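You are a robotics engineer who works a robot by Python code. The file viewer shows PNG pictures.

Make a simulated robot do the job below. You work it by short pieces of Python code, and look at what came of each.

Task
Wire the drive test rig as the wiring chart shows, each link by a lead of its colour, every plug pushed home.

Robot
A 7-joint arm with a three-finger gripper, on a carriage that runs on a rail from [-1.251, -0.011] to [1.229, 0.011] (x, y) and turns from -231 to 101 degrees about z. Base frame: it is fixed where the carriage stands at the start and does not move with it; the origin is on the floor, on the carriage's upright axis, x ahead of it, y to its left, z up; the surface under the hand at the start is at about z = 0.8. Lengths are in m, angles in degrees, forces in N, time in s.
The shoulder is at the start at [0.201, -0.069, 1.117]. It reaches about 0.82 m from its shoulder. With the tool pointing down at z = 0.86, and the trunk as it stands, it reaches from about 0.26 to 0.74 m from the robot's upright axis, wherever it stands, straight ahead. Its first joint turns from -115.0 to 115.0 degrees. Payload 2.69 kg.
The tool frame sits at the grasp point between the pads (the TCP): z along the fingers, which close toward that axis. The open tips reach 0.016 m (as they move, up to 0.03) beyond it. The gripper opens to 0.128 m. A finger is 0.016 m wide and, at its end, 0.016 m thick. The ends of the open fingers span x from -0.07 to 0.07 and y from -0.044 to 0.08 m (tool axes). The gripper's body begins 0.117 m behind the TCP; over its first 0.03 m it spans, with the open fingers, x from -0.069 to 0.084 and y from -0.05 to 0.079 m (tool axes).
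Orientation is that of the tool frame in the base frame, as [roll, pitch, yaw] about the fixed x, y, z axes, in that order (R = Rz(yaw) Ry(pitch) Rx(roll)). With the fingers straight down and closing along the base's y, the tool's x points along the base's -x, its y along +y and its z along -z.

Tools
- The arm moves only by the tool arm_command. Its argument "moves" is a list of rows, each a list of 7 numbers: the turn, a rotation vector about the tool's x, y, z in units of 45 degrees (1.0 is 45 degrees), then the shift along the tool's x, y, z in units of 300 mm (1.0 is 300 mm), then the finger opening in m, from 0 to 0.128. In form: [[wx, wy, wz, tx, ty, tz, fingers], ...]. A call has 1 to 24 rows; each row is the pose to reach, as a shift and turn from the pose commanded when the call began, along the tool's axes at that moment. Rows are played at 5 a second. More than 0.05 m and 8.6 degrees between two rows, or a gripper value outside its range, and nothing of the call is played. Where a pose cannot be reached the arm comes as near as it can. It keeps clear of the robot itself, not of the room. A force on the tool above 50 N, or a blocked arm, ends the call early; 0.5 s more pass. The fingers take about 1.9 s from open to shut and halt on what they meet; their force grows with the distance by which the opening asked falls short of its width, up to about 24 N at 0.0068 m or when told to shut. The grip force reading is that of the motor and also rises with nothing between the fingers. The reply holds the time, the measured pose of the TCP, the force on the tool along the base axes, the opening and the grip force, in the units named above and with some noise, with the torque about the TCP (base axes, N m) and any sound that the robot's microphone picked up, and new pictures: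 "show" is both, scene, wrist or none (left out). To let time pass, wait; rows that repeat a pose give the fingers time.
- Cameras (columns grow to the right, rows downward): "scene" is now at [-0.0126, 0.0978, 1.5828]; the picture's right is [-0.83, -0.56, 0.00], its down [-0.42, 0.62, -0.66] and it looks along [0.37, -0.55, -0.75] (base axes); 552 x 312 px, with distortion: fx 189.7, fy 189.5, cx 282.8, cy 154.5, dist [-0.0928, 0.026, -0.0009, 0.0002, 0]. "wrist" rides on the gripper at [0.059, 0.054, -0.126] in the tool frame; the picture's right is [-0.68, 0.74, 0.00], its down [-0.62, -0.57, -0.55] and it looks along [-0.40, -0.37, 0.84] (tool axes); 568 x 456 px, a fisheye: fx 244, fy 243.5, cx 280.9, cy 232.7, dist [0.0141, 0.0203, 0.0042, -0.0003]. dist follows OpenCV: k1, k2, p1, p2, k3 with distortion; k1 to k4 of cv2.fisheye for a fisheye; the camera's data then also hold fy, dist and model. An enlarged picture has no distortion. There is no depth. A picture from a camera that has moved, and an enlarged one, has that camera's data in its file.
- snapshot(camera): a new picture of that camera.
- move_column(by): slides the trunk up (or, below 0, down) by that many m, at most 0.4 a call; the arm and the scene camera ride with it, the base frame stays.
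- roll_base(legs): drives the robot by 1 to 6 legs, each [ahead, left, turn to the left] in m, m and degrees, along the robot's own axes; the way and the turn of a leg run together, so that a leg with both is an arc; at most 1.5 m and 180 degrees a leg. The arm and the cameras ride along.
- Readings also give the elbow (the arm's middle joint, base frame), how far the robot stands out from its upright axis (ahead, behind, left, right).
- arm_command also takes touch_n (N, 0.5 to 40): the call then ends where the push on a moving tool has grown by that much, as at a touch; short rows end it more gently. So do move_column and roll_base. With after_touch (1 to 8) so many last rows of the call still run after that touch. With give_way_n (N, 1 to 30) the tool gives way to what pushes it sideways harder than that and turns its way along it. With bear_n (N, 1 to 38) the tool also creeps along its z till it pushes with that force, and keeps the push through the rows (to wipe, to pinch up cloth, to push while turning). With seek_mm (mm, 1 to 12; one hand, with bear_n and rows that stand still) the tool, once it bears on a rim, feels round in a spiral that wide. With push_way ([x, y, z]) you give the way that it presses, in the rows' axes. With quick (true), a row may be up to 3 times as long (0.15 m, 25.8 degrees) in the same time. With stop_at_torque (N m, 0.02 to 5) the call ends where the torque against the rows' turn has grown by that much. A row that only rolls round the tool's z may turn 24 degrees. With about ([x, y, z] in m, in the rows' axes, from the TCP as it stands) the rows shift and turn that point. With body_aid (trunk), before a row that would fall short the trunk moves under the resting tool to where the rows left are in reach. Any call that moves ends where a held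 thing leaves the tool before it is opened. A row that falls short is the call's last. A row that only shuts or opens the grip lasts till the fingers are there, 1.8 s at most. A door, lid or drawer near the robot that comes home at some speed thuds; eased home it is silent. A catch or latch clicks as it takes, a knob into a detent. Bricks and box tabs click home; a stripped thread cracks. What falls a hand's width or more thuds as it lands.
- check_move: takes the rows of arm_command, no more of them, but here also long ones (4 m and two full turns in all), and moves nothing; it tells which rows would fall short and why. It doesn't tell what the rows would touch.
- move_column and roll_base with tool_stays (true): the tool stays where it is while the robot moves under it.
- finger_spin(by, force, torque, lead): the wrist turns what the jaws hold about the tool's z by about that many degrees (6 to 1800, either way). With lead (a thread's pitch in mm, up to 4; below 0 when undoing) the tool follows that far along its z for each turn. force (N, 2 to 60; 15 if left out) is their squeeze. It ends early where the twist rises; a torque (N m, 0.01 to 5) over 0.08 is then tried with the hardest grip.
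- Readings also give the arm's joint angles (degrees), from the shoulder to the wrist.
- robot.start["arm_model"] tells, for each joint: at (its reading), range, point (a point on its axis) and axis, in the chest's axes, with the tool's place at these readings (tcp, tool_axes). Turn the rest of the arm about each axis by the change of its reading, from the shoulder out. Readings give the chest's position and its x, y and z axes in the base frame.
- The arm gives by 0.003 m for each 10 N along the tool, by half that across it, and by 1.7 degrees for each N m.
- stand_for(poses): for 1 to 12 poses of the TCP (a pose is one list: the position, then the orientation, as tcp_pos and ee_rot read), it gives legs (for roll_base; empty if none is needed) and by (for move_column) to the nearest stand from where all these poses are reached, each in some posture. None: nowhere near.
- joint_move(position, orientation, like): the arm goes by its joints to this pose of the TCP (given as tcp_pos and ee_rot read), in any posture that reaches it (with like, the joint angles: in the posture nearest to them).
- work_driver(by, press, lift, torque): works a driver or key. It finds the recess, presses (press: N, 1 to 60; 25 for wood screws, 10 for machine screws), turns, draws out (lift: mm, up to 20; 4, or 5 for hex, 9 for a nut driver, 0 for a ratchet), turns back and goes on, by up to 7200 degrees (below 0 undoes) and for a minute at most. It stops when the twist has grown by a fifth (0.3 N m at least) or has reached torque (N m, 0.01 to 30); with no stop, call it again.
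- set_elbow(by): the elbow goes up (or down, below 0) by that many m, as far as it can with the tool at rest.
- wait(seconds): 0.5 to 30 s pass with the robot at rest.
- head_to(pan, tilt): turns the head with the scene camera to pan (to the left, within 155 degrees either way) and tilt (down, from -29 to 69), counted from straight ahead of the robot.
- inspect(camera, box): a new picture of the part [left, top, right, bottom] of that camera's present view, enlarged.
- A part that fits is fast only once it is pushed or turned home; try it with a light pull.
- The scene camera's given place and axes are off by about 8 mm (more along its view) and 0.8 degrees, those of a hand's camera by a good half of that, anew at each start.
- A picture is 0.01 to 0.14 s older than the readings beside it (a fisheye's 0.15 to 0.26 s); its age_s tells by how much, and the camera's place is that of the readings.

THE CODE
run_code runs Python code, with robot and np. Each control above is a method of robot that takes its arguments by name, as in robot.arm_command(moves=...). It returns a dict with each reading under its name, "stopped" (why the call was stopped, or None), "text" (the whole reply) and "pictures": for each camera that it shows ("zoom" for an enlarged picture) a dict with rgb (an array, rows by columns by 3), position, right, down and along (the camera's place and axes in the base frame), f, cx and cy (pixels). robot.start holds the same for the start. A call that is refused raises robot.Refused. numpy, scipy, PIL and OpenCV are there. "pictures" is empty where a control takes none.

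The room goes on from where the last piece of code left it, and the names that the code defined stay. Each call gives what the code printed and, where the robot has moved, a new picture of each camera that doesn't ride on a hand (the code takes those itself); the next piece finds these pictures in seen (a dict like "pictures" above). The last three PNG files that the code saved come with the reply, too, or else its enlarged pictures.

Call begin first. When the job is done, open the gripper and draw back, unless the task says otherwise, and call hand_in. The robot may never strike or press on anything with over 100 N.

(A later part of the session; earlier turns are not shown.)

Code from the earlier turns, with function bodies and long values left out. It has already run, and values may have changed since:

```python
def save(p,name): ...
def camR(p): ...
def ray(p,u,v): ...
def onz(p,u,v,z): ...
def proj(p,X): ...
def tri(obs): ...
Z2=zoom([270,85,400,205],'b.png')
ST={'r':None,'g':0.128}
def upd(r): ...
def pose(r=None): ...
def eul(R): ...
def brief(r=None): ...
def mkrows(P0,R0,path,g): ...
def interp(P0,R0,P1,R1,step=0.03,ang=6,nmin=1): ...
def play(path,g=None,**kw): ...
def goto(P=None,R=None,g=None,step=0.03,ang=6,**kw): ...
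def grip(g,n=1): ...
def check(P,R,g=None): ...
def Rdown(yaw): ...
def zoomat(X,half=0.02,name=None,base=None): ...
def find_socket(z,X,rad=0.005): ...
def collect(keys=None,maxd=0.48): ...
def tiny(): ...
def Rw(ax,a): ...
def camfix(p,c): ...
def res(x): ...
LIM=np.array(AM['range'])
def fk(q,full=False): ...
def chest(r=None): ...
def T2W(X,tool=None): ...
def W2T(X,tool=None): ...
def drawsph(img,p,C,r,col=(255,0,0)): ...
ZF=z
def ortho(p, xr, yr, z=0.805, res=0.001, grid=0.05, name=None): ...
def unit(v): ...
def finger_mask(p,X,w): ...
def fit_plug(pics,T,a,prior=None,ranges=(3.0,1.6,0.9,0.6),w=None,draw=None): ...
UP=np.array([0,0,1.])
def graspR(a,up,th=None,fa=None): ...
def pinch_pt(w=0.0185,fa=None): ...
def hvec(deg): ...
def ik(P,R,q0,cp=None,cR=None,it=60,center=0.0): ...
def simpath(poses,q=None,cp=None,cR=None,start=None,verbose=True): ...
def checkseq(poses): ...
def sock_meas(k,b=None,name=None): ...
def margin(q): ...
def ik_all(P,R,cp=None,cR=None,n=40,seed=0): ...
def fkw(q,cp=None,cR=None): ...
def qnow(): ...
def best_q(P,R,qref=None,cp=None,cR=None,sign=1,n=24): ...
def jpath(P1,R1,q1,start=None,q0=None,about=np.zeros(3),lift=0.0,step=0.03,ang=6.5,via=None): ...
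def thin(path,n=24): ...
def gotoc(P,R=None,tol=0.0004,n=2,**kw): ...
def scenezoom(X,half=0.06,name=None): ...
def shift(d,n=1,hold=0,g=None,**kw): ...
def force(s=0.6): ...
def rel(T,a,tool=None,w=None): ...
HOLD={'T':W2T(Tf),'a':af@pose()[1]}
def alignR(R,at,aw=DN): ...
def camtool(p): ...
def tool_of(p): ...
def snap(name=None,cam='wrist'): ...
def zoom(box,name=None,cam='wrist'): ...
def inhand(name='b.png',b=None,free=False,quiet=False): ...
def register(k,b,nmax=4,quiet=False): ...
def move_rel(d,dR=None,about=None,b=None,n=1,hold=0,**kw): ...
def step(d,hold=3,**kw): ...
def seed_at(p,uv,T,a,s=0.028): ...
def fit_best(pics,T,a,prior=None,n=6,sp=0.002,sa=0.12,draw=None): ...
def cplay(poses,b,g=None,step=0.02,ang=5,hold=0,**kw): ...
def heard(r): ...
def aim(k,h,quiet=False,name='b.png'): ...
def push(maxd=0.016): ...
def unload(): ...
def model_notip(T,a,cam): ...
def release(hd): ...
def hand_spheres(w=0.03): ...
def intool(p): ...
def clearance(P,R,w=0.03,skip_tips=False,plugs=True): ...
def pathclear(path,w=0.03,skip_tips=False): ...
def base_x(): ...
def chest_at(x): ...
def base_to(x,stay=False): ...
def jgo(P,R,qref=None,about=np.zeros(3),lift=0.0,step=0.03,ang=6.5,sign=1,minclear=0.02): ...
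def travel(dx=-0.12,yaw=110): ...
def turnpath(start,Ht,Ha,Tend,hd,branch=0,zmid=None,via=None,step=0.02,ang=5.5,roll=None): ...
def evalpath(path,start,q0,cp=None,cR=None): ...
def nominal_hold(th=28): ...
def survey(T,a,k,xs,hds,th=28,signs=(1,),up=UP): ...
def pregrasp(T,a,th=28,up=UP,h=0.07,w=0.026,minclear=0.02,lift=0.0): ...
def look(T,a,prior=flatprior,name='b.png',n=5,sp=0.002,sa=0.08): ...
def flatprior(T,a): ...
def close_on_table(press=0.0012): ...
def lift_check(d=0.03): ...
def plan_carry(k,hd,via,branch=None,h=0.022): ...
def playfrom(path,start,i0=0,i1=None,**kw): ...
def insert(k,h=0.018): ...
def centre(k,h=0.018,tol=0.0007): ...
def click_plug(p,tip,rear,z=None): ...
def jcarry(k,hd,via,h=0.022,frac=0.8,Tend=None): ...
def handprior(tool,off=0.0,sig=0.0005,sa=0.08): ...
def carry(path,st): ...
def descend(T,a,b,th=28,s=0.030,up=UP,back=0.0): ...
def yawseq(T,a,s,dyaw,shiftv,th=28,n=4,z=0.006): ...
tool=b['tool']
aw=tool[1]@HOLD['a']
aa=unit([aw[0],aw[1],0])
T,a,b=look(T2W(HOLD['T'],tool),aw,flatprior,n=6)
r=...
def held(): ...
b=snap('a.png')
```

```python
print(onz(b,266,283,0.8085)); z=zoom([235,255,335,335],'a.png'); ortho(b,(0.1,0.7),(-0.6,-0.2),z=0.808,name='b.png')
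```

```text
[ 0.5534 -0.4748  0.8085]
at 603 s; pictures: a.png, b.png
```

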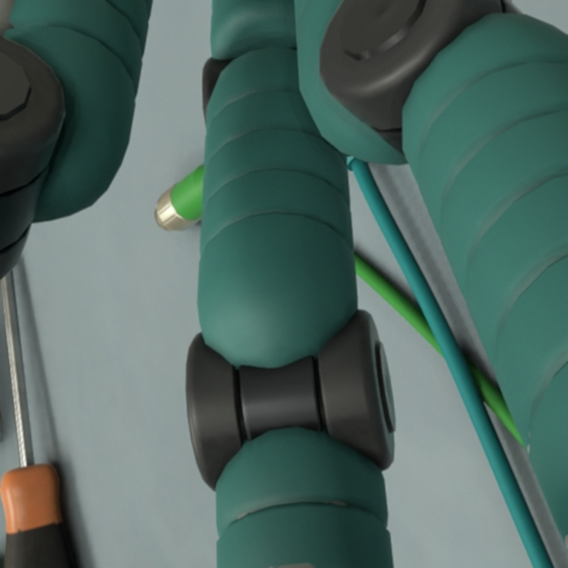

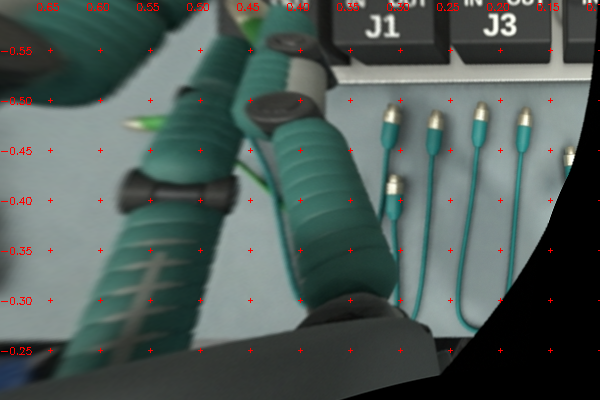

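```python
st=b['tool']
m,path=plan_carry('CPOWER',-70,[[0.30,-0.52,0.91],[0.30,-0.62,0.90],[0.298,-0.68,0.885]])
if m>12 and carry(path,st):
    b=snap('a.png'); inhand('b.png',b); scenezoom([0.42,-0.48,0.82],0.25,'c.png')
```

```text
branch -1 roll -192 margin -99 n 36 clear (np.float64(0.032), 'rig', 35) [ 15.  18.  59.  87.  45.  35. 172.]
branch 0 roll 168 margin 0 n 37 clear (np.float64(0.032), 'rig', 36) [-28.  72.  78.  40.  14.  66. -70.]
at 603 s; pictures: none, as the robot has not moved
```

```python
m,qs=evalpath(path,st,qnow()); print(np.round(qs[::3]))
print(robot.check_move(moves=mkrows(*st,thin(path),0.0))['text'])
```

```text
[[-34. 114.  77.  69.  32.  90.  32.]
 [-48. 123.  72.  74.  44.  75.  23.]
 [-60. 129.  68.  78.  56.  63.  11.]
 [-72. 134.  67.  79.  68.  53.  -4.]
 [-77. 135.  67.  81.  79.  47. -22.]
 [-80. 135.  68.  79.  85.  43. -39.]
 [-82. 135.  69.  74.  83.  42. -51.]
 [-80. 132.  71.  69.  74.  42. -58.]
 [-74. 126.  72.  63.  61.  44. -62.]
 [-64. 116.  73.  57.  46.  50. -65.]
 [-52. 102.  73.  51.  31.  57. -69.]
 [-37.  84.  73.  46.  16.  66. -73.]
 [-28.  72.  78.  40.  14.  66. -70.]]
every row is in reach
at 603 s; pictures: scene
```

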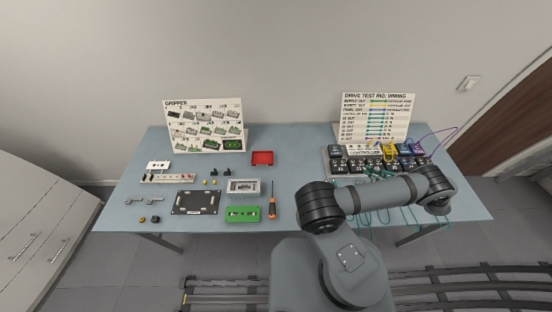

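```python
def evalpath(path,start,q0,cp=None,cR=None):
    qs,w=simpath(path,q=q0,cp=cp,cR=cR,start=start,verbose=False)
    mg=lambda q:min(np.min(np.minimum(q-LIM[:,0],LIM[:,1]-q)[2:]),abs(q[5])-10)
    return round(min(mg(x) for x in qs)) if w<0.003 else -99,qs
if carry(path,st):
    b=snap('a.png'); inhand('b.png',b); scenezoom([0.42,-0.48,0.82],0.25,'c.png')
```

```text
t 613.4 p [0.2911, -0.6784, 0.9167] e [163.1, 23.0, 76.0] F [0.2, 0.3, -0.4] T [-0.02, -0.02, 0.02] w 0.0177 21.1 q [-20.9, 63.7, 71.3, 54.0, 20.0, 57.5, -71.3] stop: None
pinch 27.8 mm from tip, axis offset (A,side,z) [-2.  -0.   1.1] mm, theta 28.6, side angle -1.5 {'n': 40, 'inl': 40, 'med': 0.011}
at 613 s; pictures: scene, a.png, b.png, c.png
```

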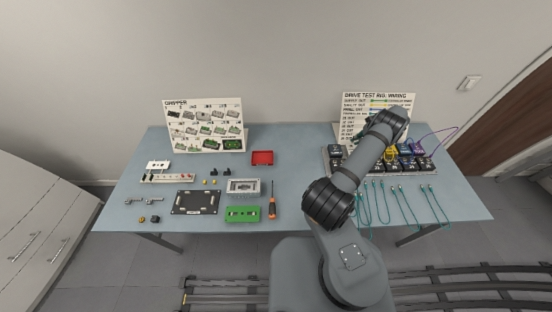

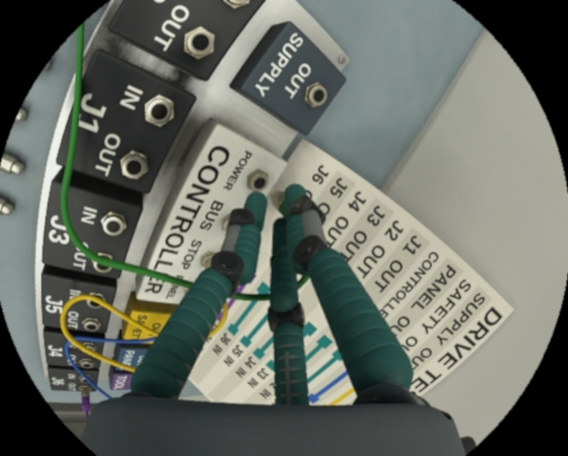

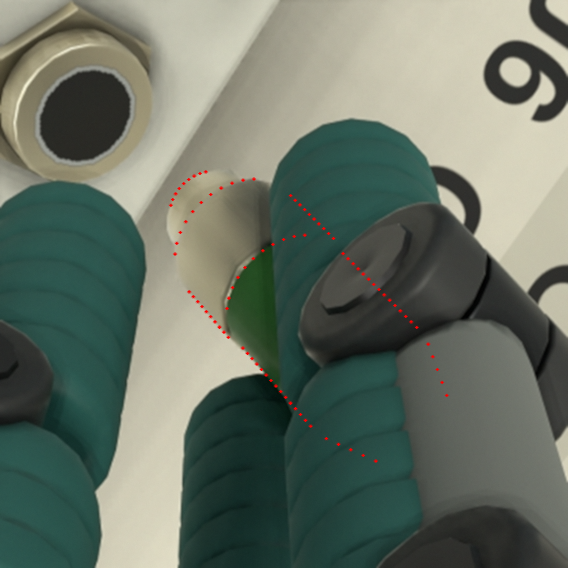

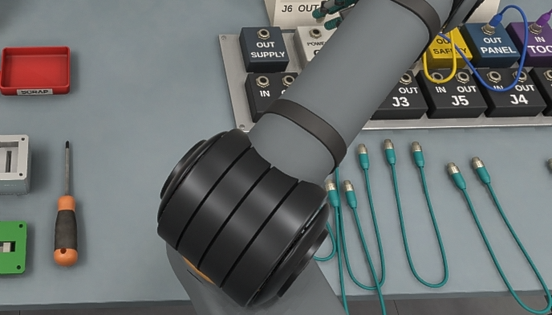

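```python
if insert('CPOWER'):
    release(-70); move_rel([0.04,0.04,0.05],n=4); force()
    jgo([0.42,-0.56,1.05],Rw([1,0,0],22)@Rdown(120)); grip(0.128); force(); b=snap('a.png'); ortho(b,(0.1,0.7),(-0.75,-0.18),z=0.808,name='c.png')
```

```text
pinch 27.8 mm from tip, axis offset (A,side,z) [-2.  -0.1  1.1] mm, theta 28.6, side angle -1.4 {'n': 40, 'inl': 40, 'med': 0.008}
reg ['CPOWER', 'SUPPLY', 'J1IN', 'J1OUT'] d [-1.31 -0.57  0.57] res 1.5
tip error mm [ 2.38 -2.13  6.66] tilt [0.4 0.7] {'n': 40, 'inl': 40, 'med': 0.008}
tip error mm [-0.31 -0.29 -0.14] tilt [0.5 0.6] {'n': 39, 'inl': 39, 'med': 0.015}
touch stopped in row 9:  [-0.8, 0.0, -0.3]
push [0.3, 0.7, 10.7] [-0.2, -0.09, 0.01] [] 
   10 [-0.45, 0.4, 9.17] [-0.16, -0.05, -0.03] 0.0186 []
   12 [-0.34, 0.7, 9.07] [-0.2, -0.04, -0.03] 0.0186 ['heard: snap']
   14 [-0.35, 1.21, 12.22] [-0.21, -0.08, -0.01] 0.018 []
   16 [0.38, 1.74, 15.34] [-0.29, -0.14, 0.0] 0.018 []
unloaded [-2.4  0.  -0.5]
pull [-3.11, -0.61, -3.45]
t 636.1 p [0.2719, -0.622, 0.9533] e [162.9, 22.8, 75.7] F [0.2, -0.1, 0.3] T [-0.02, 0.01, 0.03] w 0.0339 0.1 q [-24.2, 73.9, 63.0, 63.0, 19.2, 60.8, -78.6] stop: None
jgo n 10 q [-15.  31.  53.  58. -42. 111. -83.] err 0.0 margin 51 clear (np.float64(0.122), 'rig', 0) ymin -0.581
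at 643 s; pictures: scene, b.png, a.png, c.png
```

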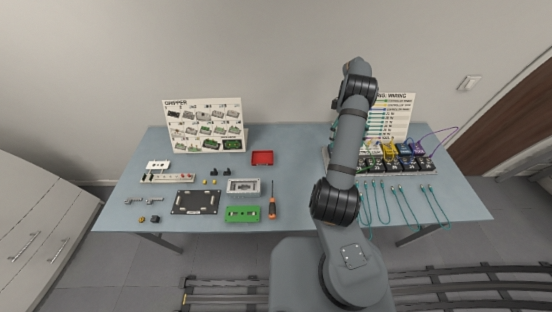

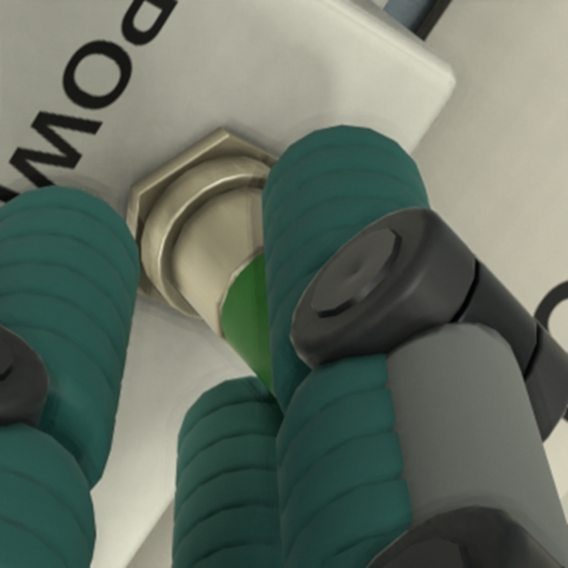

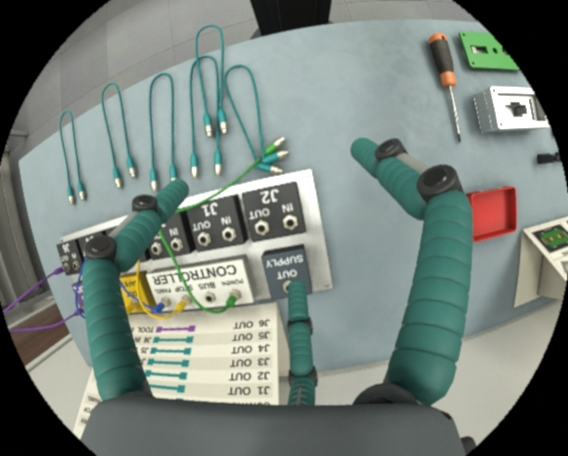

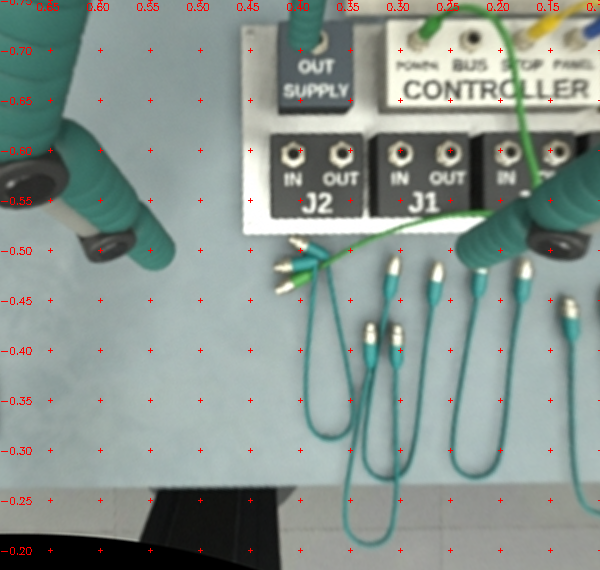

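```python
jgo([0.40,-0.54,0.95],Rw([1,0,0],15)@Rdown(132)); force(); b=snap(); zA=zoomat([0.39,-0.48,0.81],0.06,'a.png',b); bA=b
ortho(zA,(0.33,0.45),(-0.54,-0.42),z=0.8085,res=0.0002,grid=0.02,name='b.png')
```

```text
jgo n 4 q [-25.  49.  56.  74. -28.  75. -84.] err 0.0 margin 60 clear (np.float64(0.056), 'rig', 3) ymin -0.552
at 644 s; pictures: scene, a.png, b.png
```

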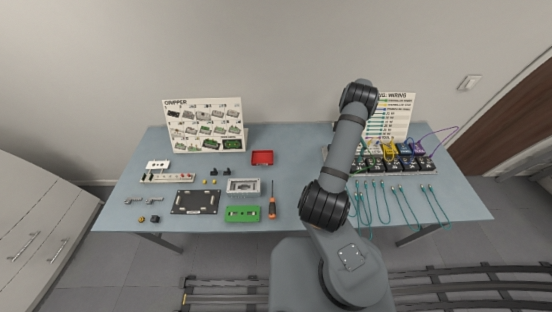

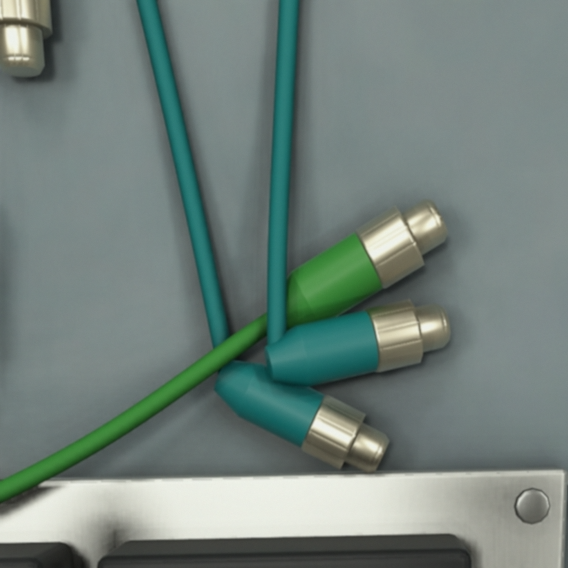

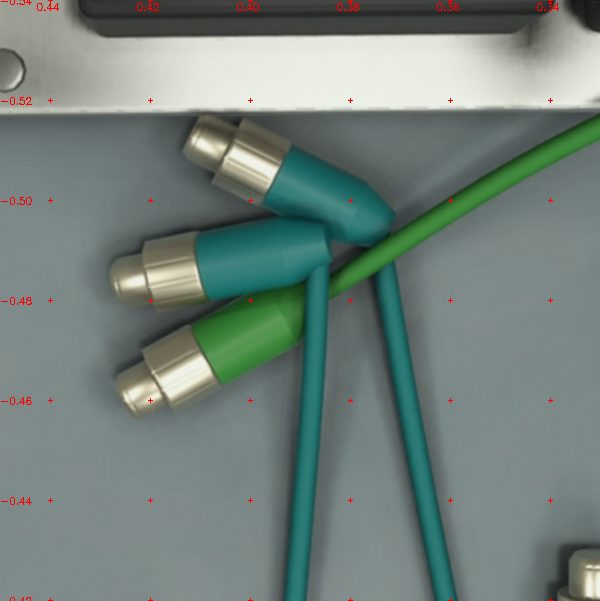

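```python
grip(0.026); move_rel([0.05,0.08,0.08],n=5); jgo([base_x()-0.12,-0.45,1.06],Rw([1,0,0],10)@Rdown(110)); base_to(0.74)
pregrasp(np.array([0.389,-0.47,0.812]),np.array([-0.04,-1.,0]),h=0.085); brief(); b=snap('a.png'); zB=zoomat([0.39,-0.45,0.81],0.06,'b.png',b)
```

```text
jgo n 4 q [-39.  71.  30.  95. -27.  75. -72.] err 0.0001 margin 48 clear (np.float64(0.171), 'rig', 0) ymin -0.457
base [0.735, 0.0061, -91.3] None
jgo n 33 q [ -9. 103.  71.  99.  61.  74.  21.] err 0.0002 margin 32 clear (np.float64(0.089), 'table', 32) ymin -0.449
t 659.6 p [0.3897, -0.4231, 0.916] e [-136.5, -49.9, -143.1] F [-0.4, 0.0, -0.1] T [-0.02, -0.01, 0.02] w 0.0258 0.0 q [-6.7, 101.0, 68.7, 102.2, 60.9, 74.5, 19.4] stop: None
at 660 s; pictures: scene, a.png, b.png
```

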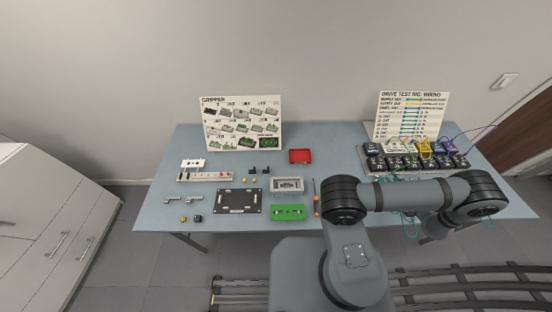

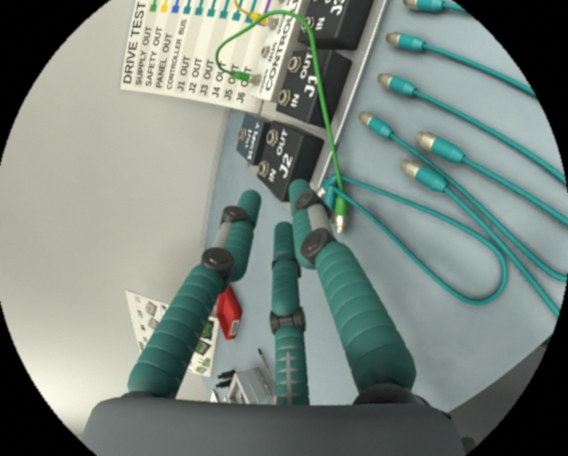

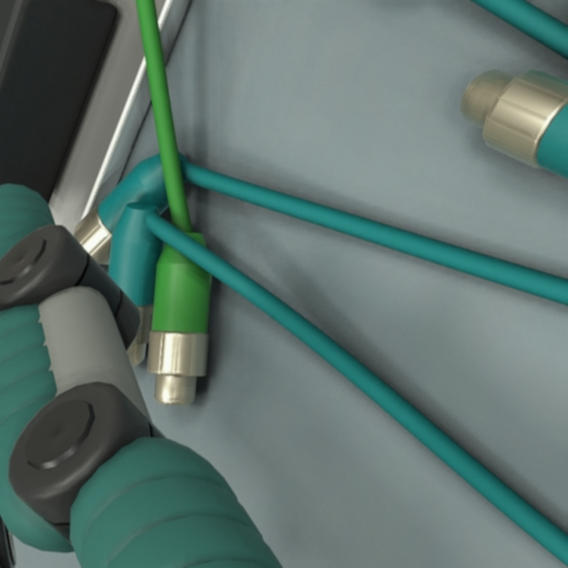

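```python
def curve_tri(pa,ptsa,pb,polyb,zr=(0.795,0.86)):
    polyb=np.array(polyb,float); out=[]
    for u in ptsa:
        zs=np.linspace(*zr,300); X=np.array([onz(pa,*u,z_) for z_ in zs]); q=proj(pb,X); best=np.full(len(q),1e9)
        for A,B in zip(polyb[:-1],polyb[1:]):
            t=np.clip((q-A)@(B-A)/((B-A)@(B-A)),0,1); best=np.minimum(best,np.linalg.norm(q-A-t[:,None]*(B-A),axis=1))
        i=best.argmin(); out.append(X[i]); print(u,X[i],round(best[i],1))
    return np.array(out)
L=curve_tri(zA,[(277,330),(279,250),(281,190),(284,120),(290,10)],zB,[(152,221),(208,260),(300,323),(400,408),(500,495),(565,552)])
L2=curve_tri(zA,[(215,320),(190,200),(150,10)],zB,[(188,175),(300,208),(430,250),(565,291)])
print(tri([(zA,440,218),(zB,176,402)]))
```

```text
(277, 330) [ 0.3872 -0.4845  0.8154] 1.1
(279, 250) [ 0.388  -0.4671  0.8126] 0.1
(281, 190) [ 0.3887 -0.4541  0.8096] 0.0
(284, 120) [ 0.3896 -0.4391  0.8057] 0.1
(290, 10) [ 0.3915 -0.4171  0.8043] 0.0
(215, 320) [ 0.3726 -0.482   0.8133] 3.7
(190, 200) [ 0.3679 -0.4562  0.8115] 0.0
(150, 10) [ 0.3604 -0.4173  0.8065] 0.1
(array([ 0.4262, -0.4596,  0.8057]), [np.float64(0.000653166669551063), np.float64(0.0006531666695510633)])
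at 660 s; pictures: none, as the robot has not moved
```

```python
grip(0.017); aa=unit([-0.06,-1,0]); Rg=graspR(aa,UP,28); C=np.array([0.3892,-0.448,0.8095]); Pg=C-Rg@pinch_pt(0.017)
b=snap(); cplay([(Pg+UP*0.04,Rg),(Pg+UP*0.018,Rg)],b,step=0.015,touch_n=5)
r=move_rel([0,0,-0.020],n=13,touch_n=3.5); print(r['stopped'] and r['stopped'][:20]); force(0.5); brief()
b=snap(); zoomat(C,0.035,'a.png',b); print(T2W(pinch_pt(0.017),b['tool']))
shift([0,0,-0.001],g=0.011,hold=1); r=shift([0,0,-0.001],g=0.0,hold=3); brief(); force(0.5); b=snap(); zoomat(C,0.035,'b.png',b)
```

```text
stopped in row 13: t
t 667.9 p [0.3894, -0.433, 0.8277] e [-136.8, -49.7, -144.2] F [0.4, 0.2, 0.6] T [-0.01, 0.04, 0.0] w 0.0168 0.1 q [-5.5, 98.1, 83.9, 91.4, 66.6, 73.0, 15.1] stop: None
[ 0.3898 -0.4506  0.8093]
t 669.2 p [0.3917, -0.4346, 0.8247] e [-136.9, -49.7, -144.2] F [-0.5, 0.1, -0.7] T [0.01, -0.02, 0.01] w 0.0057 24.0 q [-5.6, 98.1, 84.3, 91.2, 66.7, 73.0, 14.8] stop: None
at 670 s; pictures: scene, a.png, b.png
```

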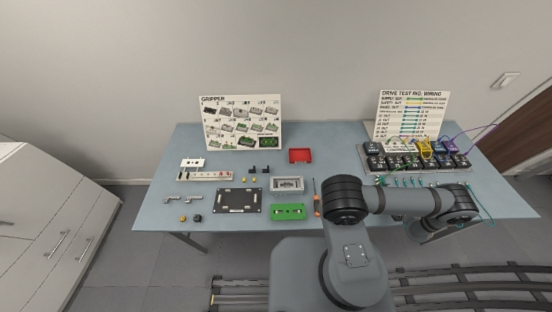

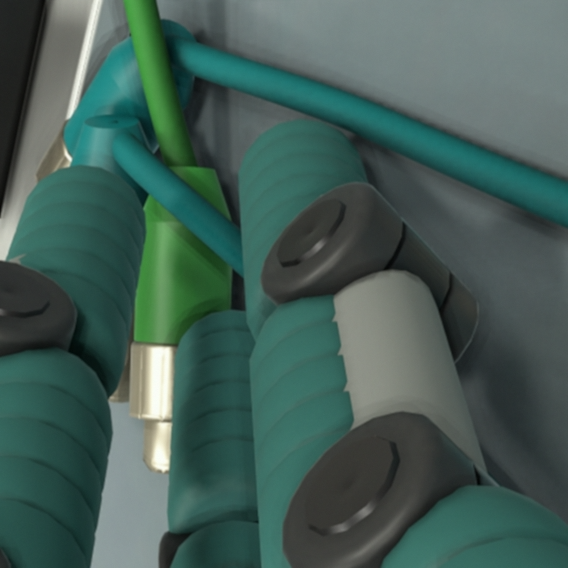

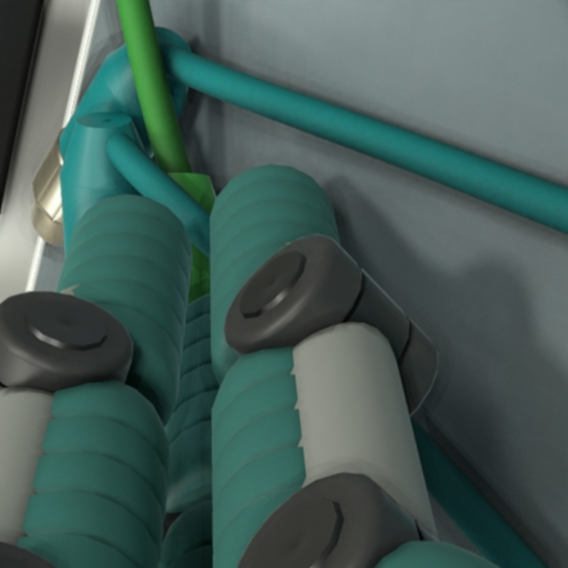

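```python
r=shift([0,0,0.075],n=10); brief(); force(); b=snap('a.png')
r=shift([0.10,-0.01,0.0],n=10); force(1.0); brief(); b=snap('b.png')
```

```text
t 672.2 p [0.3896, -0.434, 0.9006] e [-137.2, -49.8, -144.0] F [-0.5, -0.2, -0.4] T [0.01, -0.02, -0.02] w 0.0057 23.9 q [-8.3, 100.5, 70.1, 101.7, 65.1, 73.1, 18.9] stop: None
t 676.9 p [0.4904, -0.4435, 0.9008] e [-137.1, -49.8, -144.1] F [-0.3, -1.5, -0.1] T [0.02, 0.02, 0.0] w 0.0057 24.5 q [-22.7, 111.8, 67.9, 118.7, 76.0, 73.4, 2.0] stop: None
at 677 s; pictures: scene, a.png, b.png
```

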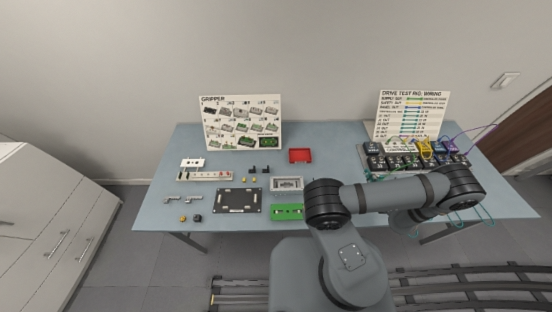

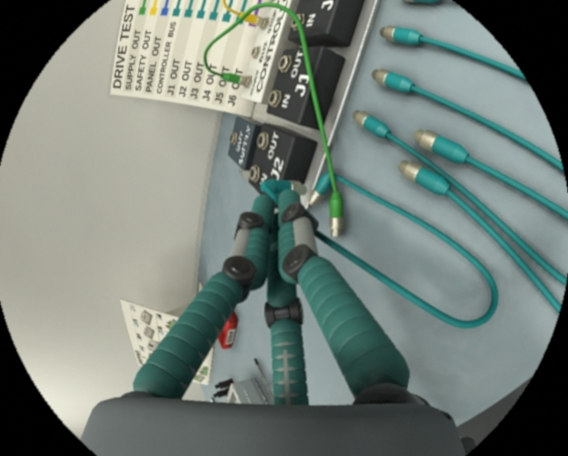

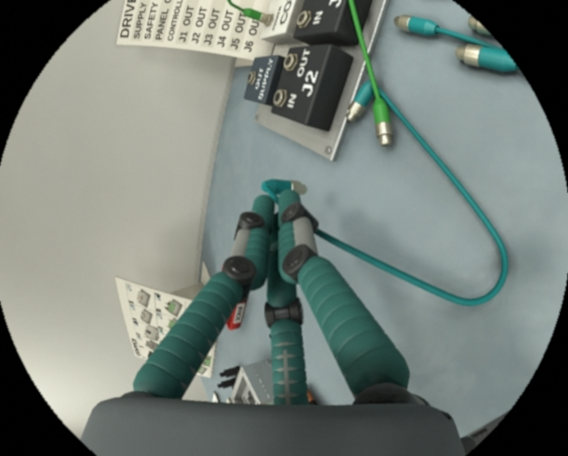

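```python
shift([0.025,-0.035,0],n=5); force(1.0); shift([0,0,-0.036],n=6); force(0.5); b=snap('a.png')
P0,R0=pose(); pth=[(P0+[0,0.044*np.sin(t),-0.036*(1-np.cos(t))-0.0*t],R0) for t in np.linspace(0,np.pi/2,13)[1:]]
r=upd(robot.arm_command(moves=mkrows(P0,R0,pth,0.0),touch_n=5)); print(r['stopped']); brief(); b=snap('b.png')
grip(0.02); shift([0,0.01,0.0],n=2); shift([0,0,0.075],n=6); force(); b=snap('c.png')
```

```text
None
t 685.3 p [0.5156, -0.434, 0.8289] e [-137.0, -49.8, -144.1] F [0.1, -0.2, 0.0] T [0.05, 0.02, 0.0] w 0.0057 24.0 q [-22.8, 113.9, 82.6, 112.6, 78.1, 74.3, -7.9] stop: None
at 689 s; pictures: scene, a.png, b.png, c.png
```

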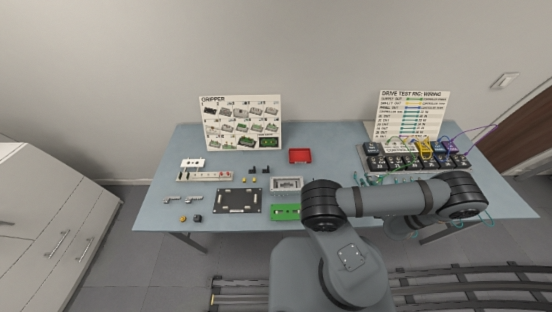

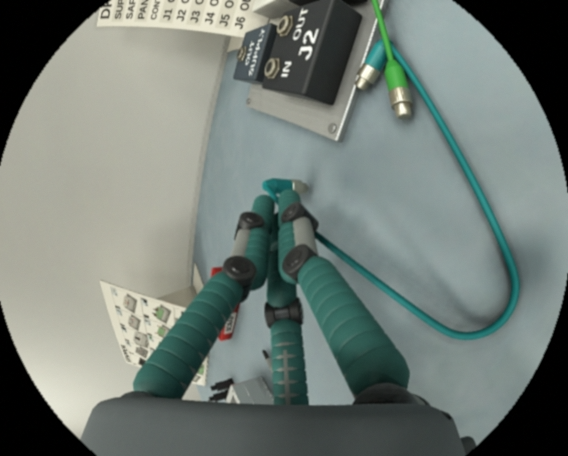

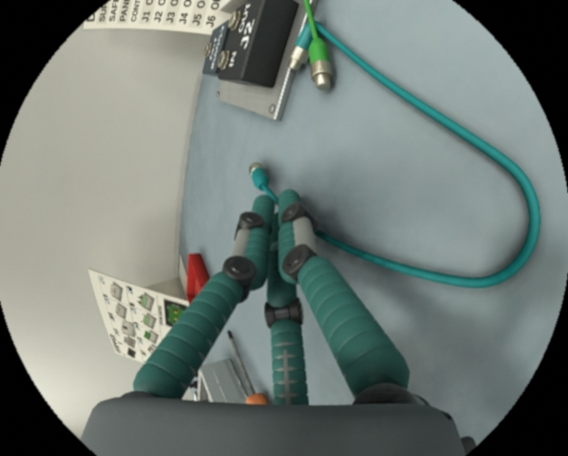

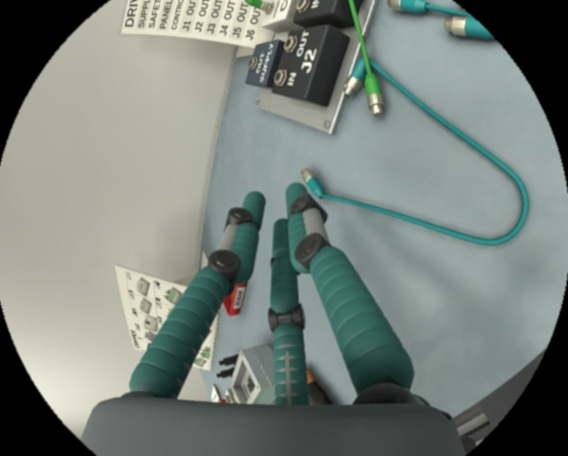

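```python
T,a=click_plug(b,(379,113),(370,73)); print(T,a); T,a,b=look(T,a,flatprior,n=6,sp=0.003)
for dy in (0,-8):
  for th in (28,33,38,43):
    aa=Rw(UP,dy)@unit([a[0],a[1],0]); Rg=graspR(aa,UP,th); Pg=T-a*0.03-Rg@pinch_pt(0.026)+[0,0,0.002]; print(dy,th,clearance(Pg,Rg,0.026,True))
print('box corner',tri([(ZF,397,30),(Z2,0,0)])[0] if False else '')
```

```text
[ 0.4211 -0.4645  0.8085] [0.8006 0.5991 0.    ]
plug [ 0.4238 -0.4648  0.8083] [ 0.8202  0.5721 -0.0061] {'n': 94, 'inl': 94, 'med': 0.042} moved [ 2.7 -0.3 -0.2]
0 28 (np.float64(-0.025683844305480406), 'rig')
0 33 (np.float64(-0.009862514570796208), 'rig')
0 38 (np.float64(-0.005711432267452875), 'rig')
0 43 (np.float64(-0.0013629856100752027), 'rig')
-8 28 (np.float64(-0.025683844305480406), 'rig')
-8 33 (np.float64(-0.009862514570796208), 'rig')
-8 38 (np.float64(-0.001385787090527132), 'rig')
-8 43 (np.float64(0.0019624466004656803), 'rig')
box corner
at 689 s; pictures: b.png
```

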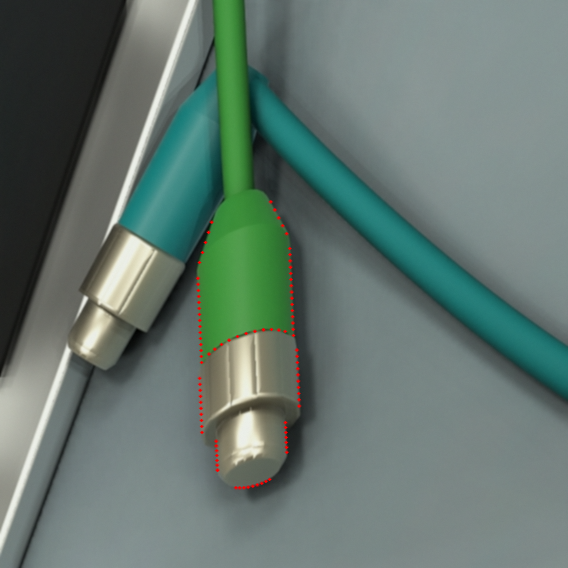

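```python
aa=unit([a[0],a[1],0]); TG,aG=T.copy(),aa.copy()
for th in (42,46,50):
    Rg=graspR(aa,UP,th); Pg=T-a*0.015-Rg@pinch_pt(0.026)+[0,0,0.002]; print(th,clearance(Pg,Rg,0.026,True))
th=48; Rg=graspR(aa,UP,th); Pg=T-a*0.015-Rg@pinch_pt(0.026)
R2=graspR(unit([1,-0.05,0]),UP,28); P2=np.array([0.44,-0.462,0.81])-R2@pinch_pt()
print(clearance(P2,R2,0.026,True))
for x in (0.25,0.35,0.45,0.55):
    cp,cR=chest_at(x); q=best_q(Pg+[0,0,0.06],Rg,qref=np.array([0,30,70,90,30,70,-50.]),cp=cp,cR=cR,n=12)
    if q is None: print(x,None); continue
    m,qs=evalpath([(Pg,Rg),(P2,R2)],(Pg+[0,0,0.06],Rg),q,cp,cR); print(x,m,np.round(q),np.round(qs[-1]))
```

```text
42 (np.float64(0.0049740945110963095), 'rig')
46 (np.float64(0.00803598717725167), 'rig')
50 (np.float64(0.011305556860402813), 'rig')
(np.float64(0.01722299563550669), 'table')
0.25 34 [ -9.  10.  60. 102.  23.  64.  30.] [-10.  31.  84. 113.  62.  68.  -7.]
0.35 41 [-2. 15. 61. 98. 11. 70. 26.] [  1.  33.  83. 106.  44.  68.   3.]
0.45 56 [ 2. 23. 65. 87. -3. 81. 21.] [ 7. 37. 85. 91. 23. 77. 12.]
0.55 53 [  2.  35.  74.  62. -20. 103.  10.] [  8.  47.  92.  61.   1. 101.  15.]
at 689 s; pictures: none, as the robot has not moved
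```

```python
shift([0,0.02,0.07],n=4); grip(0.026); jgo([base_x()-0.12,-0.45,1.06],Rw([1,0,0],10)@Rdown(130)); base_to(0.43)
jgo(Pg+[0.02,0.015,0.09],Rg); force(); brief(); T,a,b=look(TG,aG,flatprior,n=6); save(b,'a.png')
```

```text
jgo n 34 q [-39.  72.  30.  94. -28.  77. -93.] err 0.0002 margin 15 clear (np.float64(0.148), 'table', 0) ymin -0.45
base [0.4295, 0.0066, -91.2] None
jgo n 19 q [-35.  66.  67.  73. -14.  95.  16.] err 0.0001 margin 49 clear (np.float64(0.075), 'rig', 18) ymin -0.464
t 706.0 p [0.4252, -0.465, 0.9221] e [-155.8, -35.8, -2.6] F [-0.4, -0.6, 0.6] T [0.03, -0.01, -0.01] w 0.0255 0.1 q [-33.6, 64.4, 66.9, 74.0, -13.2, 95.1, 15.5] stop: None
plug [ 0.4229 -0.4629  0.8074] [ 0.8069  0.5906 -0.0117] {'n': 101, 'inl': 93, 'med': 0.032} moved [-0.9  1.9 -0.8]
at 706 s; pictures: scene, b.png, a.png
```

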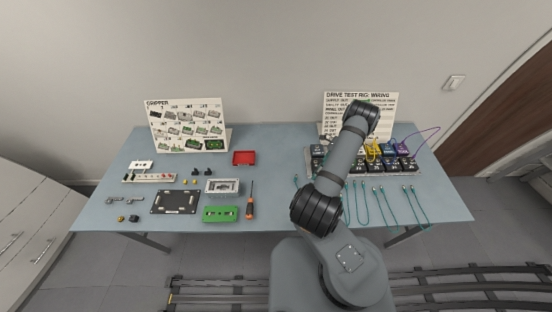

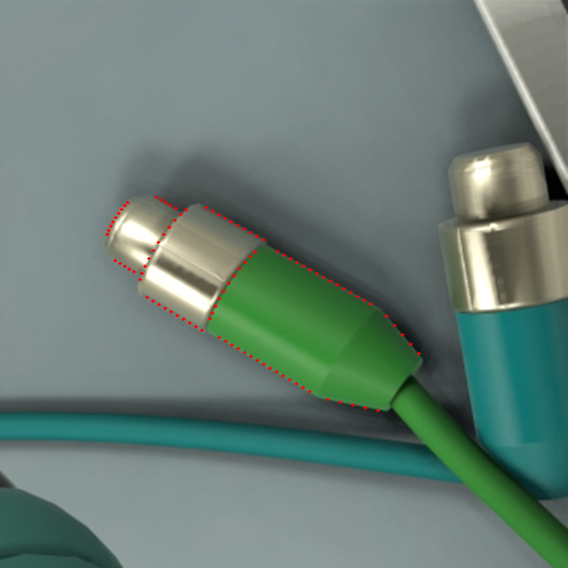

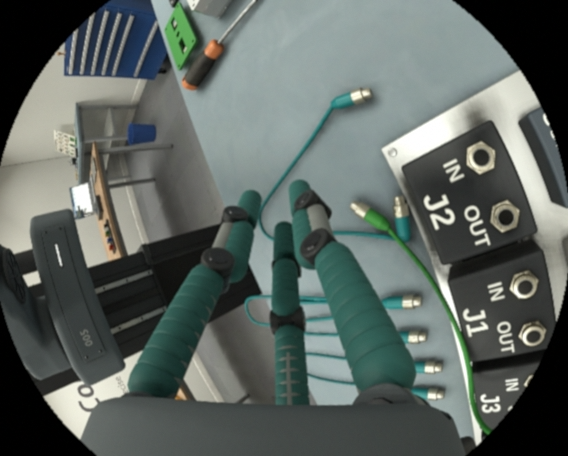

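```python
grip(0.0245); b=snap(); aa=unit([a[0],a[1],0]); w=ST['g']; Rg=graspR(aa,UP,48); Pg=T-aa*0.014-Rg@pinch_pt(w); Pg[2]+=0.001
cplay([(Pg+UP*0.05,Rg),(Pg+UP*0.018,Rg)],b,step=0.015,touch_n=5)
r=move_rel([0,0,-0.021],n=14,touch_n=3.5); print(r['stopped'] and r['stopped'][:20]); force(0.5); brief()
b=snap(); zoomat(T-a*0.02,0.035,'a.png',b); print(T2W(pinch_pt(w),b['tool']))
shift([0,0,-0.001],hold=1); r=shift([0,0,-0.001],g=0.0,hold=3); brief()
r=shift([0.004,0.003,0.015],n=5); force(0.5); brief(); b=snap('c.png'); zoomat(T-a*0.02+[0,0,0.012],0.035,'b.png',b)
```

```text
stopped in row 13: t
t 714.2 p [0.4065, -0.4779, 0.8334] e [-155.6, -35.3, -1.6] F [0.7, 0.0, 1.2] T [0.02, -0.03, -0.02] w 0.0242 0.0 q [-26.0, 56.0, 84.9, 58.1, -12.6, 92.3, 16.1] stop: None
[ 0.4135 -0.4725  0.8099]
t 716.0 p [0.4054, -0.4788, 0.8327] e [-155.7, -35.2, -1.5] F [0.2, -1.1, 3.4] T [0.01, -0.05, 0.05] w 0.0193 23.8 q [-25.8, 55.8, 85.2, 57.8, -12.5, 92.2, 16.2] stop: None
t 717.9 p [0.4091, -0.4748, 0.847] e [-155.8, -35.2, -1.5] F [0.2, -0.4, 0.2] T [0.01, 0.0, 0.0] w 0.0193 23.8 q [-28.1, 58.3, 82.1, 61.1, -12.6, 91.9, 16.2] stop: None
at 718 s; pictures: scene, a.png, c.png, b.png
```

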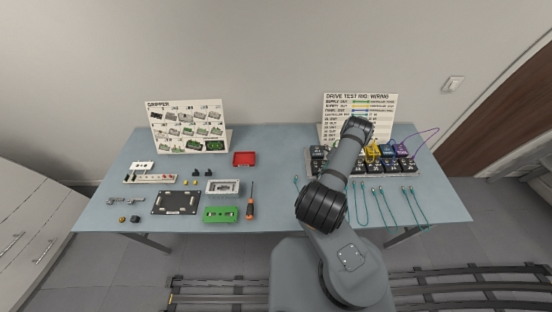

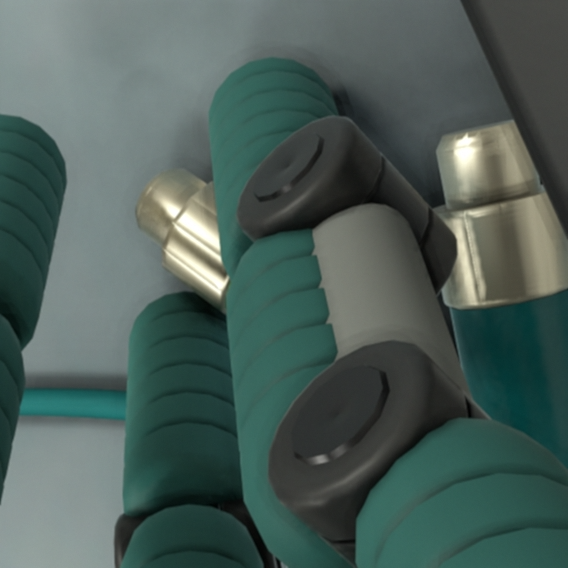

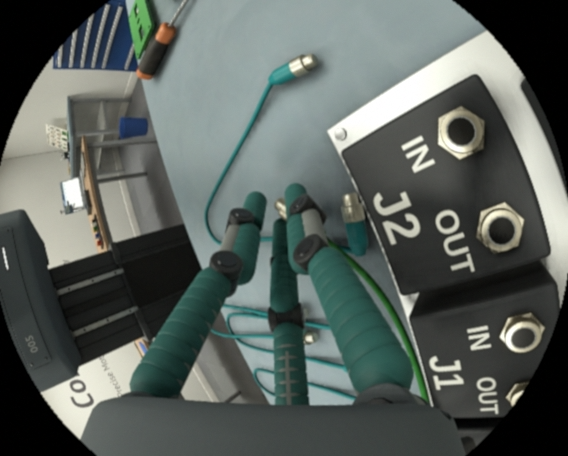

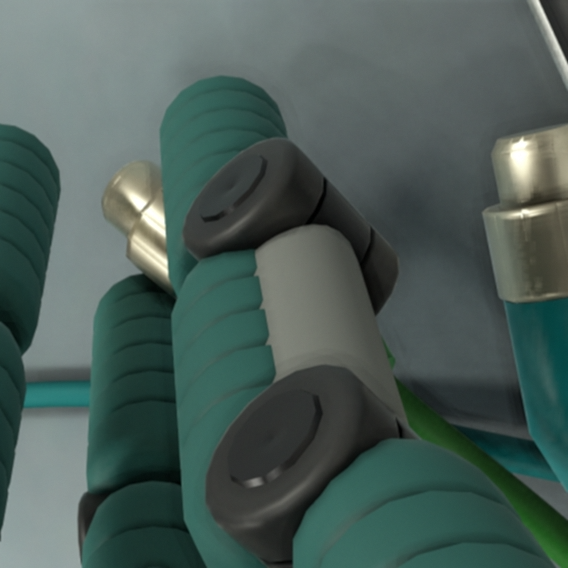

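```python
an=unit([1,-0.03,0]); R2=graspR(an,UP,48); C=np.array([0.462,-0.462,0.8245]); b=snap()
cplay([(C-R2@pinch_pt(),R2)],b,step=0.01,ang=4)
r=move_rel([0,0,-0.018],n=12,touch_n=3.5); print(r['stopped'] and r['stopped'][:20],r['gripper_width'])
shift([0,0,0.002],g=0.028,hold=3); force(0.5); shift([0,0,0.07],n=6)
T=np.array([0.476,-0.4624,0.8085]); pregrasp(T,an,h=0.075); brief(); T,a,b=look(T,an,flatprior,n=8,sp=0.003,sa=0.12); save(b,'a.png')
```

```text
stopped in row 12: t 0.0193
jgo n 4 q [-31.  81.  79.  77.   6.  97.  16.] err 0.0 margin 43 clear (np.float64(0.061), 'rig', 3) ymin -0.462
t 729.2 p [0.4293, -0.461, 0.9017] e [-136.9, -50.0, -52.7] F [0.9, 0.3, 0.0] T [-0.02, 0.01, 0.0] w 0.0262 0.1 q [-31.0, 81.0, 79.1, 77.4, 6.6, 96.6, 15.8] stop: None
plug [ 0.503  -0.4689  0.8085] [ 0.9915 -0.1305 -0.0005] {'n': 18, 'inl': 18, 'med': 0.026} moved [27.  -6.5 -0. ]
at 729 s; pictures: scene, b.png, a.png
```

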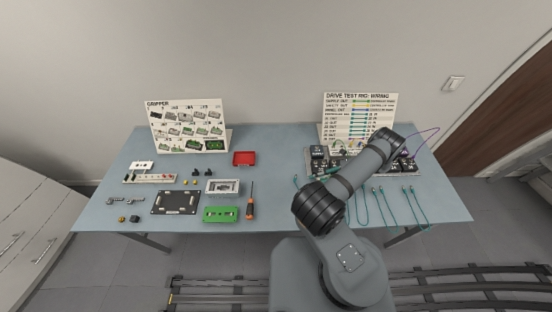

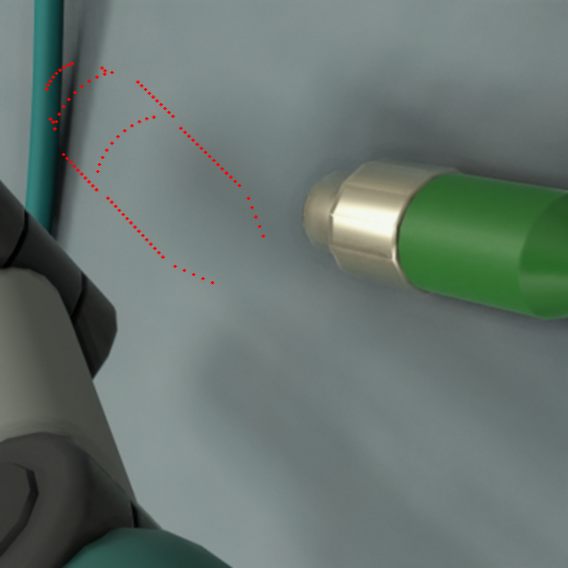

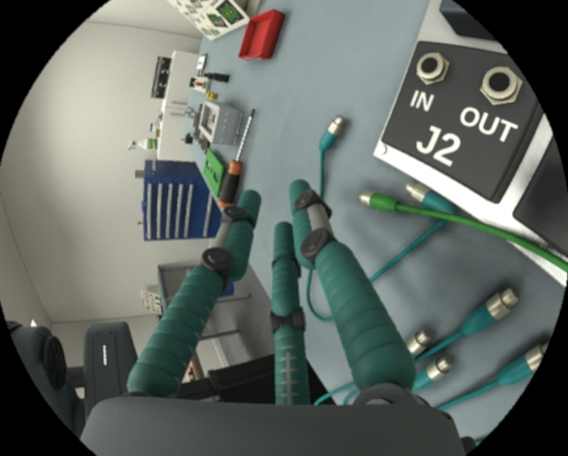

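```python
T,a=click_plug(b,(359,198),(398,206)); print(T,a); T,a,b=look(T,a,flatprior,n=6,sp=0.003)
for dy in (0,-8):
  print(dy,[(th,round(clearance(T-a*0.03-graspR(Rw(UP,dy)@unit([a[0],a[1],0]),UP,th)@pinch_pt(0.025)+[0,0,0.002],graspR(Rw(UP,dy)@unit([a[0],a[1],0]),UP,th),0.025,True)[0],3)) for th in (33,36,39,42,45,48)])
z1=zoomat([0.39,-0.565,0.843],0.05,'a.png',b)
shift([0,-0.05,0.04],n=4); force(); b2=snap(); z2=zoomat([0.39,-0.565,0.843],0.05,'c.png',b2); shift([0,0.05,-0.04],n=4); force()
```

```text
[ 0.453  -0.4737  0.8085] [0.9334 0.3589 0.    ]
plug [ 0.4527 -0.4751  0.8086] [ 0.9424  0.331  -0.0471] {'n': 75, 'inl': 59, 'med': 0.063} moved [-0.3 -1.4  0.1]
0 [(33, np.float64(-0.009)), (36, np.float64(0.001)), (39, np.float64(0.002)), (42, np.float64(0.004)), (45, np.float64(0.006)), (48, np.float64(0.008))]
-8 [(33, np.float64(0.002)), (36, np.float64(0.007)), (39, np.float64(0.008)), (42, np.float64(0.009)), (45, np.float64(0.011)), (48, np.float64(0.012))]
at 733 s; pictures: scene, b.png, a.png, c.png
```

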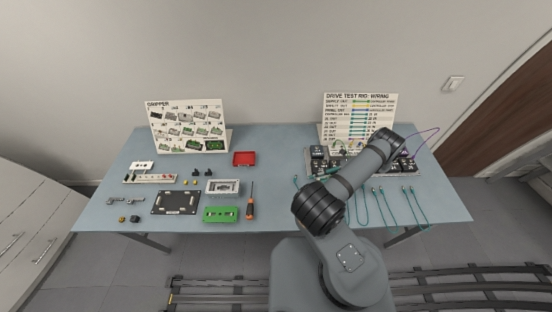

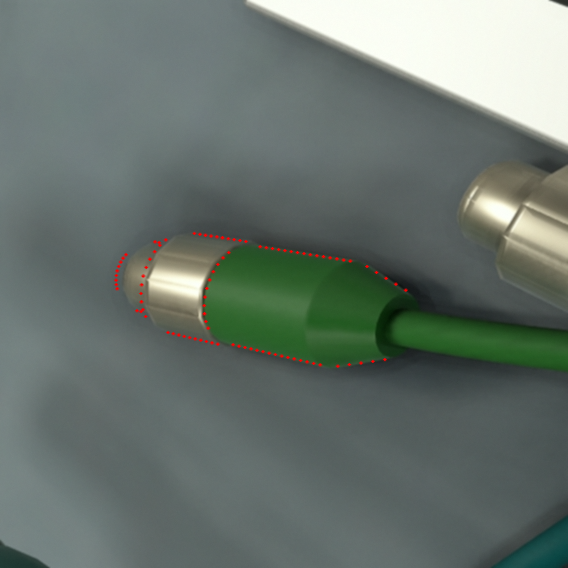

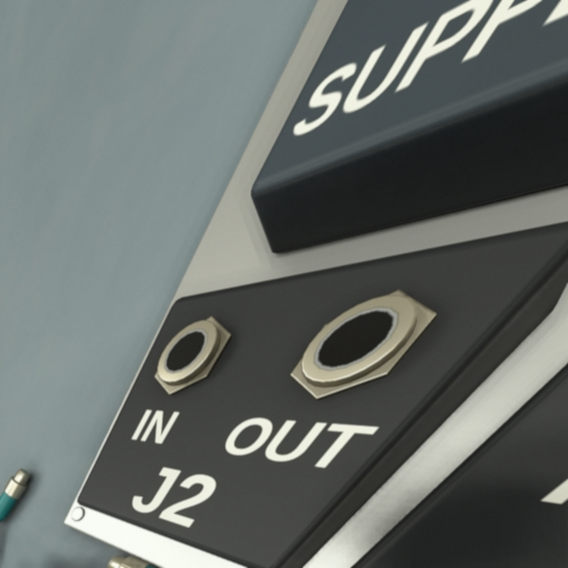

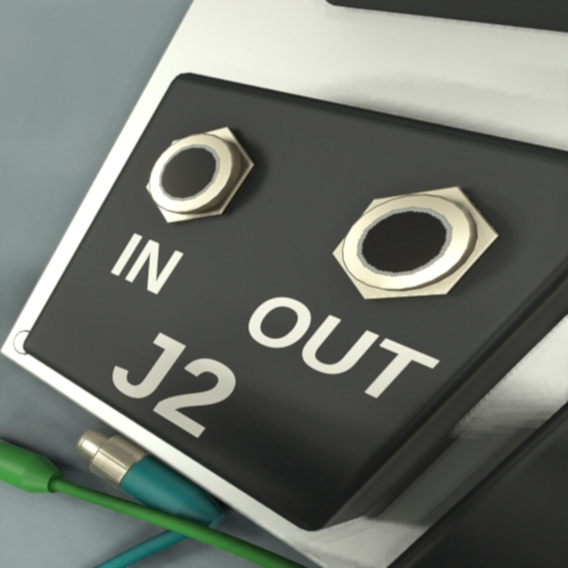

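```python
print(tri([(z1,250,436),(z2,276,322)]),tri([(z1,354,340),(z2,404,242)]),tri([(z1,187,352),(z2,189,173)]),tri([(z1,137,440),(z2,117,272)]))
am=Rw(UP,-7)@unit([a[0],a[1],0])
pregrasp(T,am,th=36,w=0.0255,h=0.075); brief(); T,a,b=look(T,a,flatprior,n=6); save(b,'a.png')
```

```text
(array([ 0.3796, -0.5683,  0.839 ]), [np.float64(0.0007664931096591329), np.float64(0.0007664931096590675)]) (array([ 0.369 , -0.5912,  0.8453]), [np.float64(0.0002789239727276333), np.float64(0.00027892397272773455)]) (array([ 0.4143, -0.5907,  0.8444]), [np.float64(0.00045771049561993475), np.float64(0.00045771049562009033)]) (array([ 0.4214, -0.5626,  0.8347]), [np.float64(0.0005504075058382657), np.float64(0.000550407505838168)])
jgo n 3 q [-26.  67.  78.  66.  -3. 102.  18.] err 0.0 margin 57 clear (np.float64(0.045), 'rig', 2) ymin -0.485
t 735.0 p [0.4095, -0.4864, 0.9039] e [-145.5, -44.4, -32.2] F [0.5, 0.5, 0.6] T [0.02, 0.01, -0.05] w 0.0262 0.0 q [-26.6, 67.5, 79.0, 64.9, -4.0, 102.5, 18.1] stop: None
plug [ 0.4534 -0.4756  0.8085] [ 0.9477  0.3158 -0.047 ] {'n': 86, 'inl': 73, 'med': 0.07} moved [ 0.8 -0.6 -0.1]
at 735 s; pictures: scene, b.png, a.png
```

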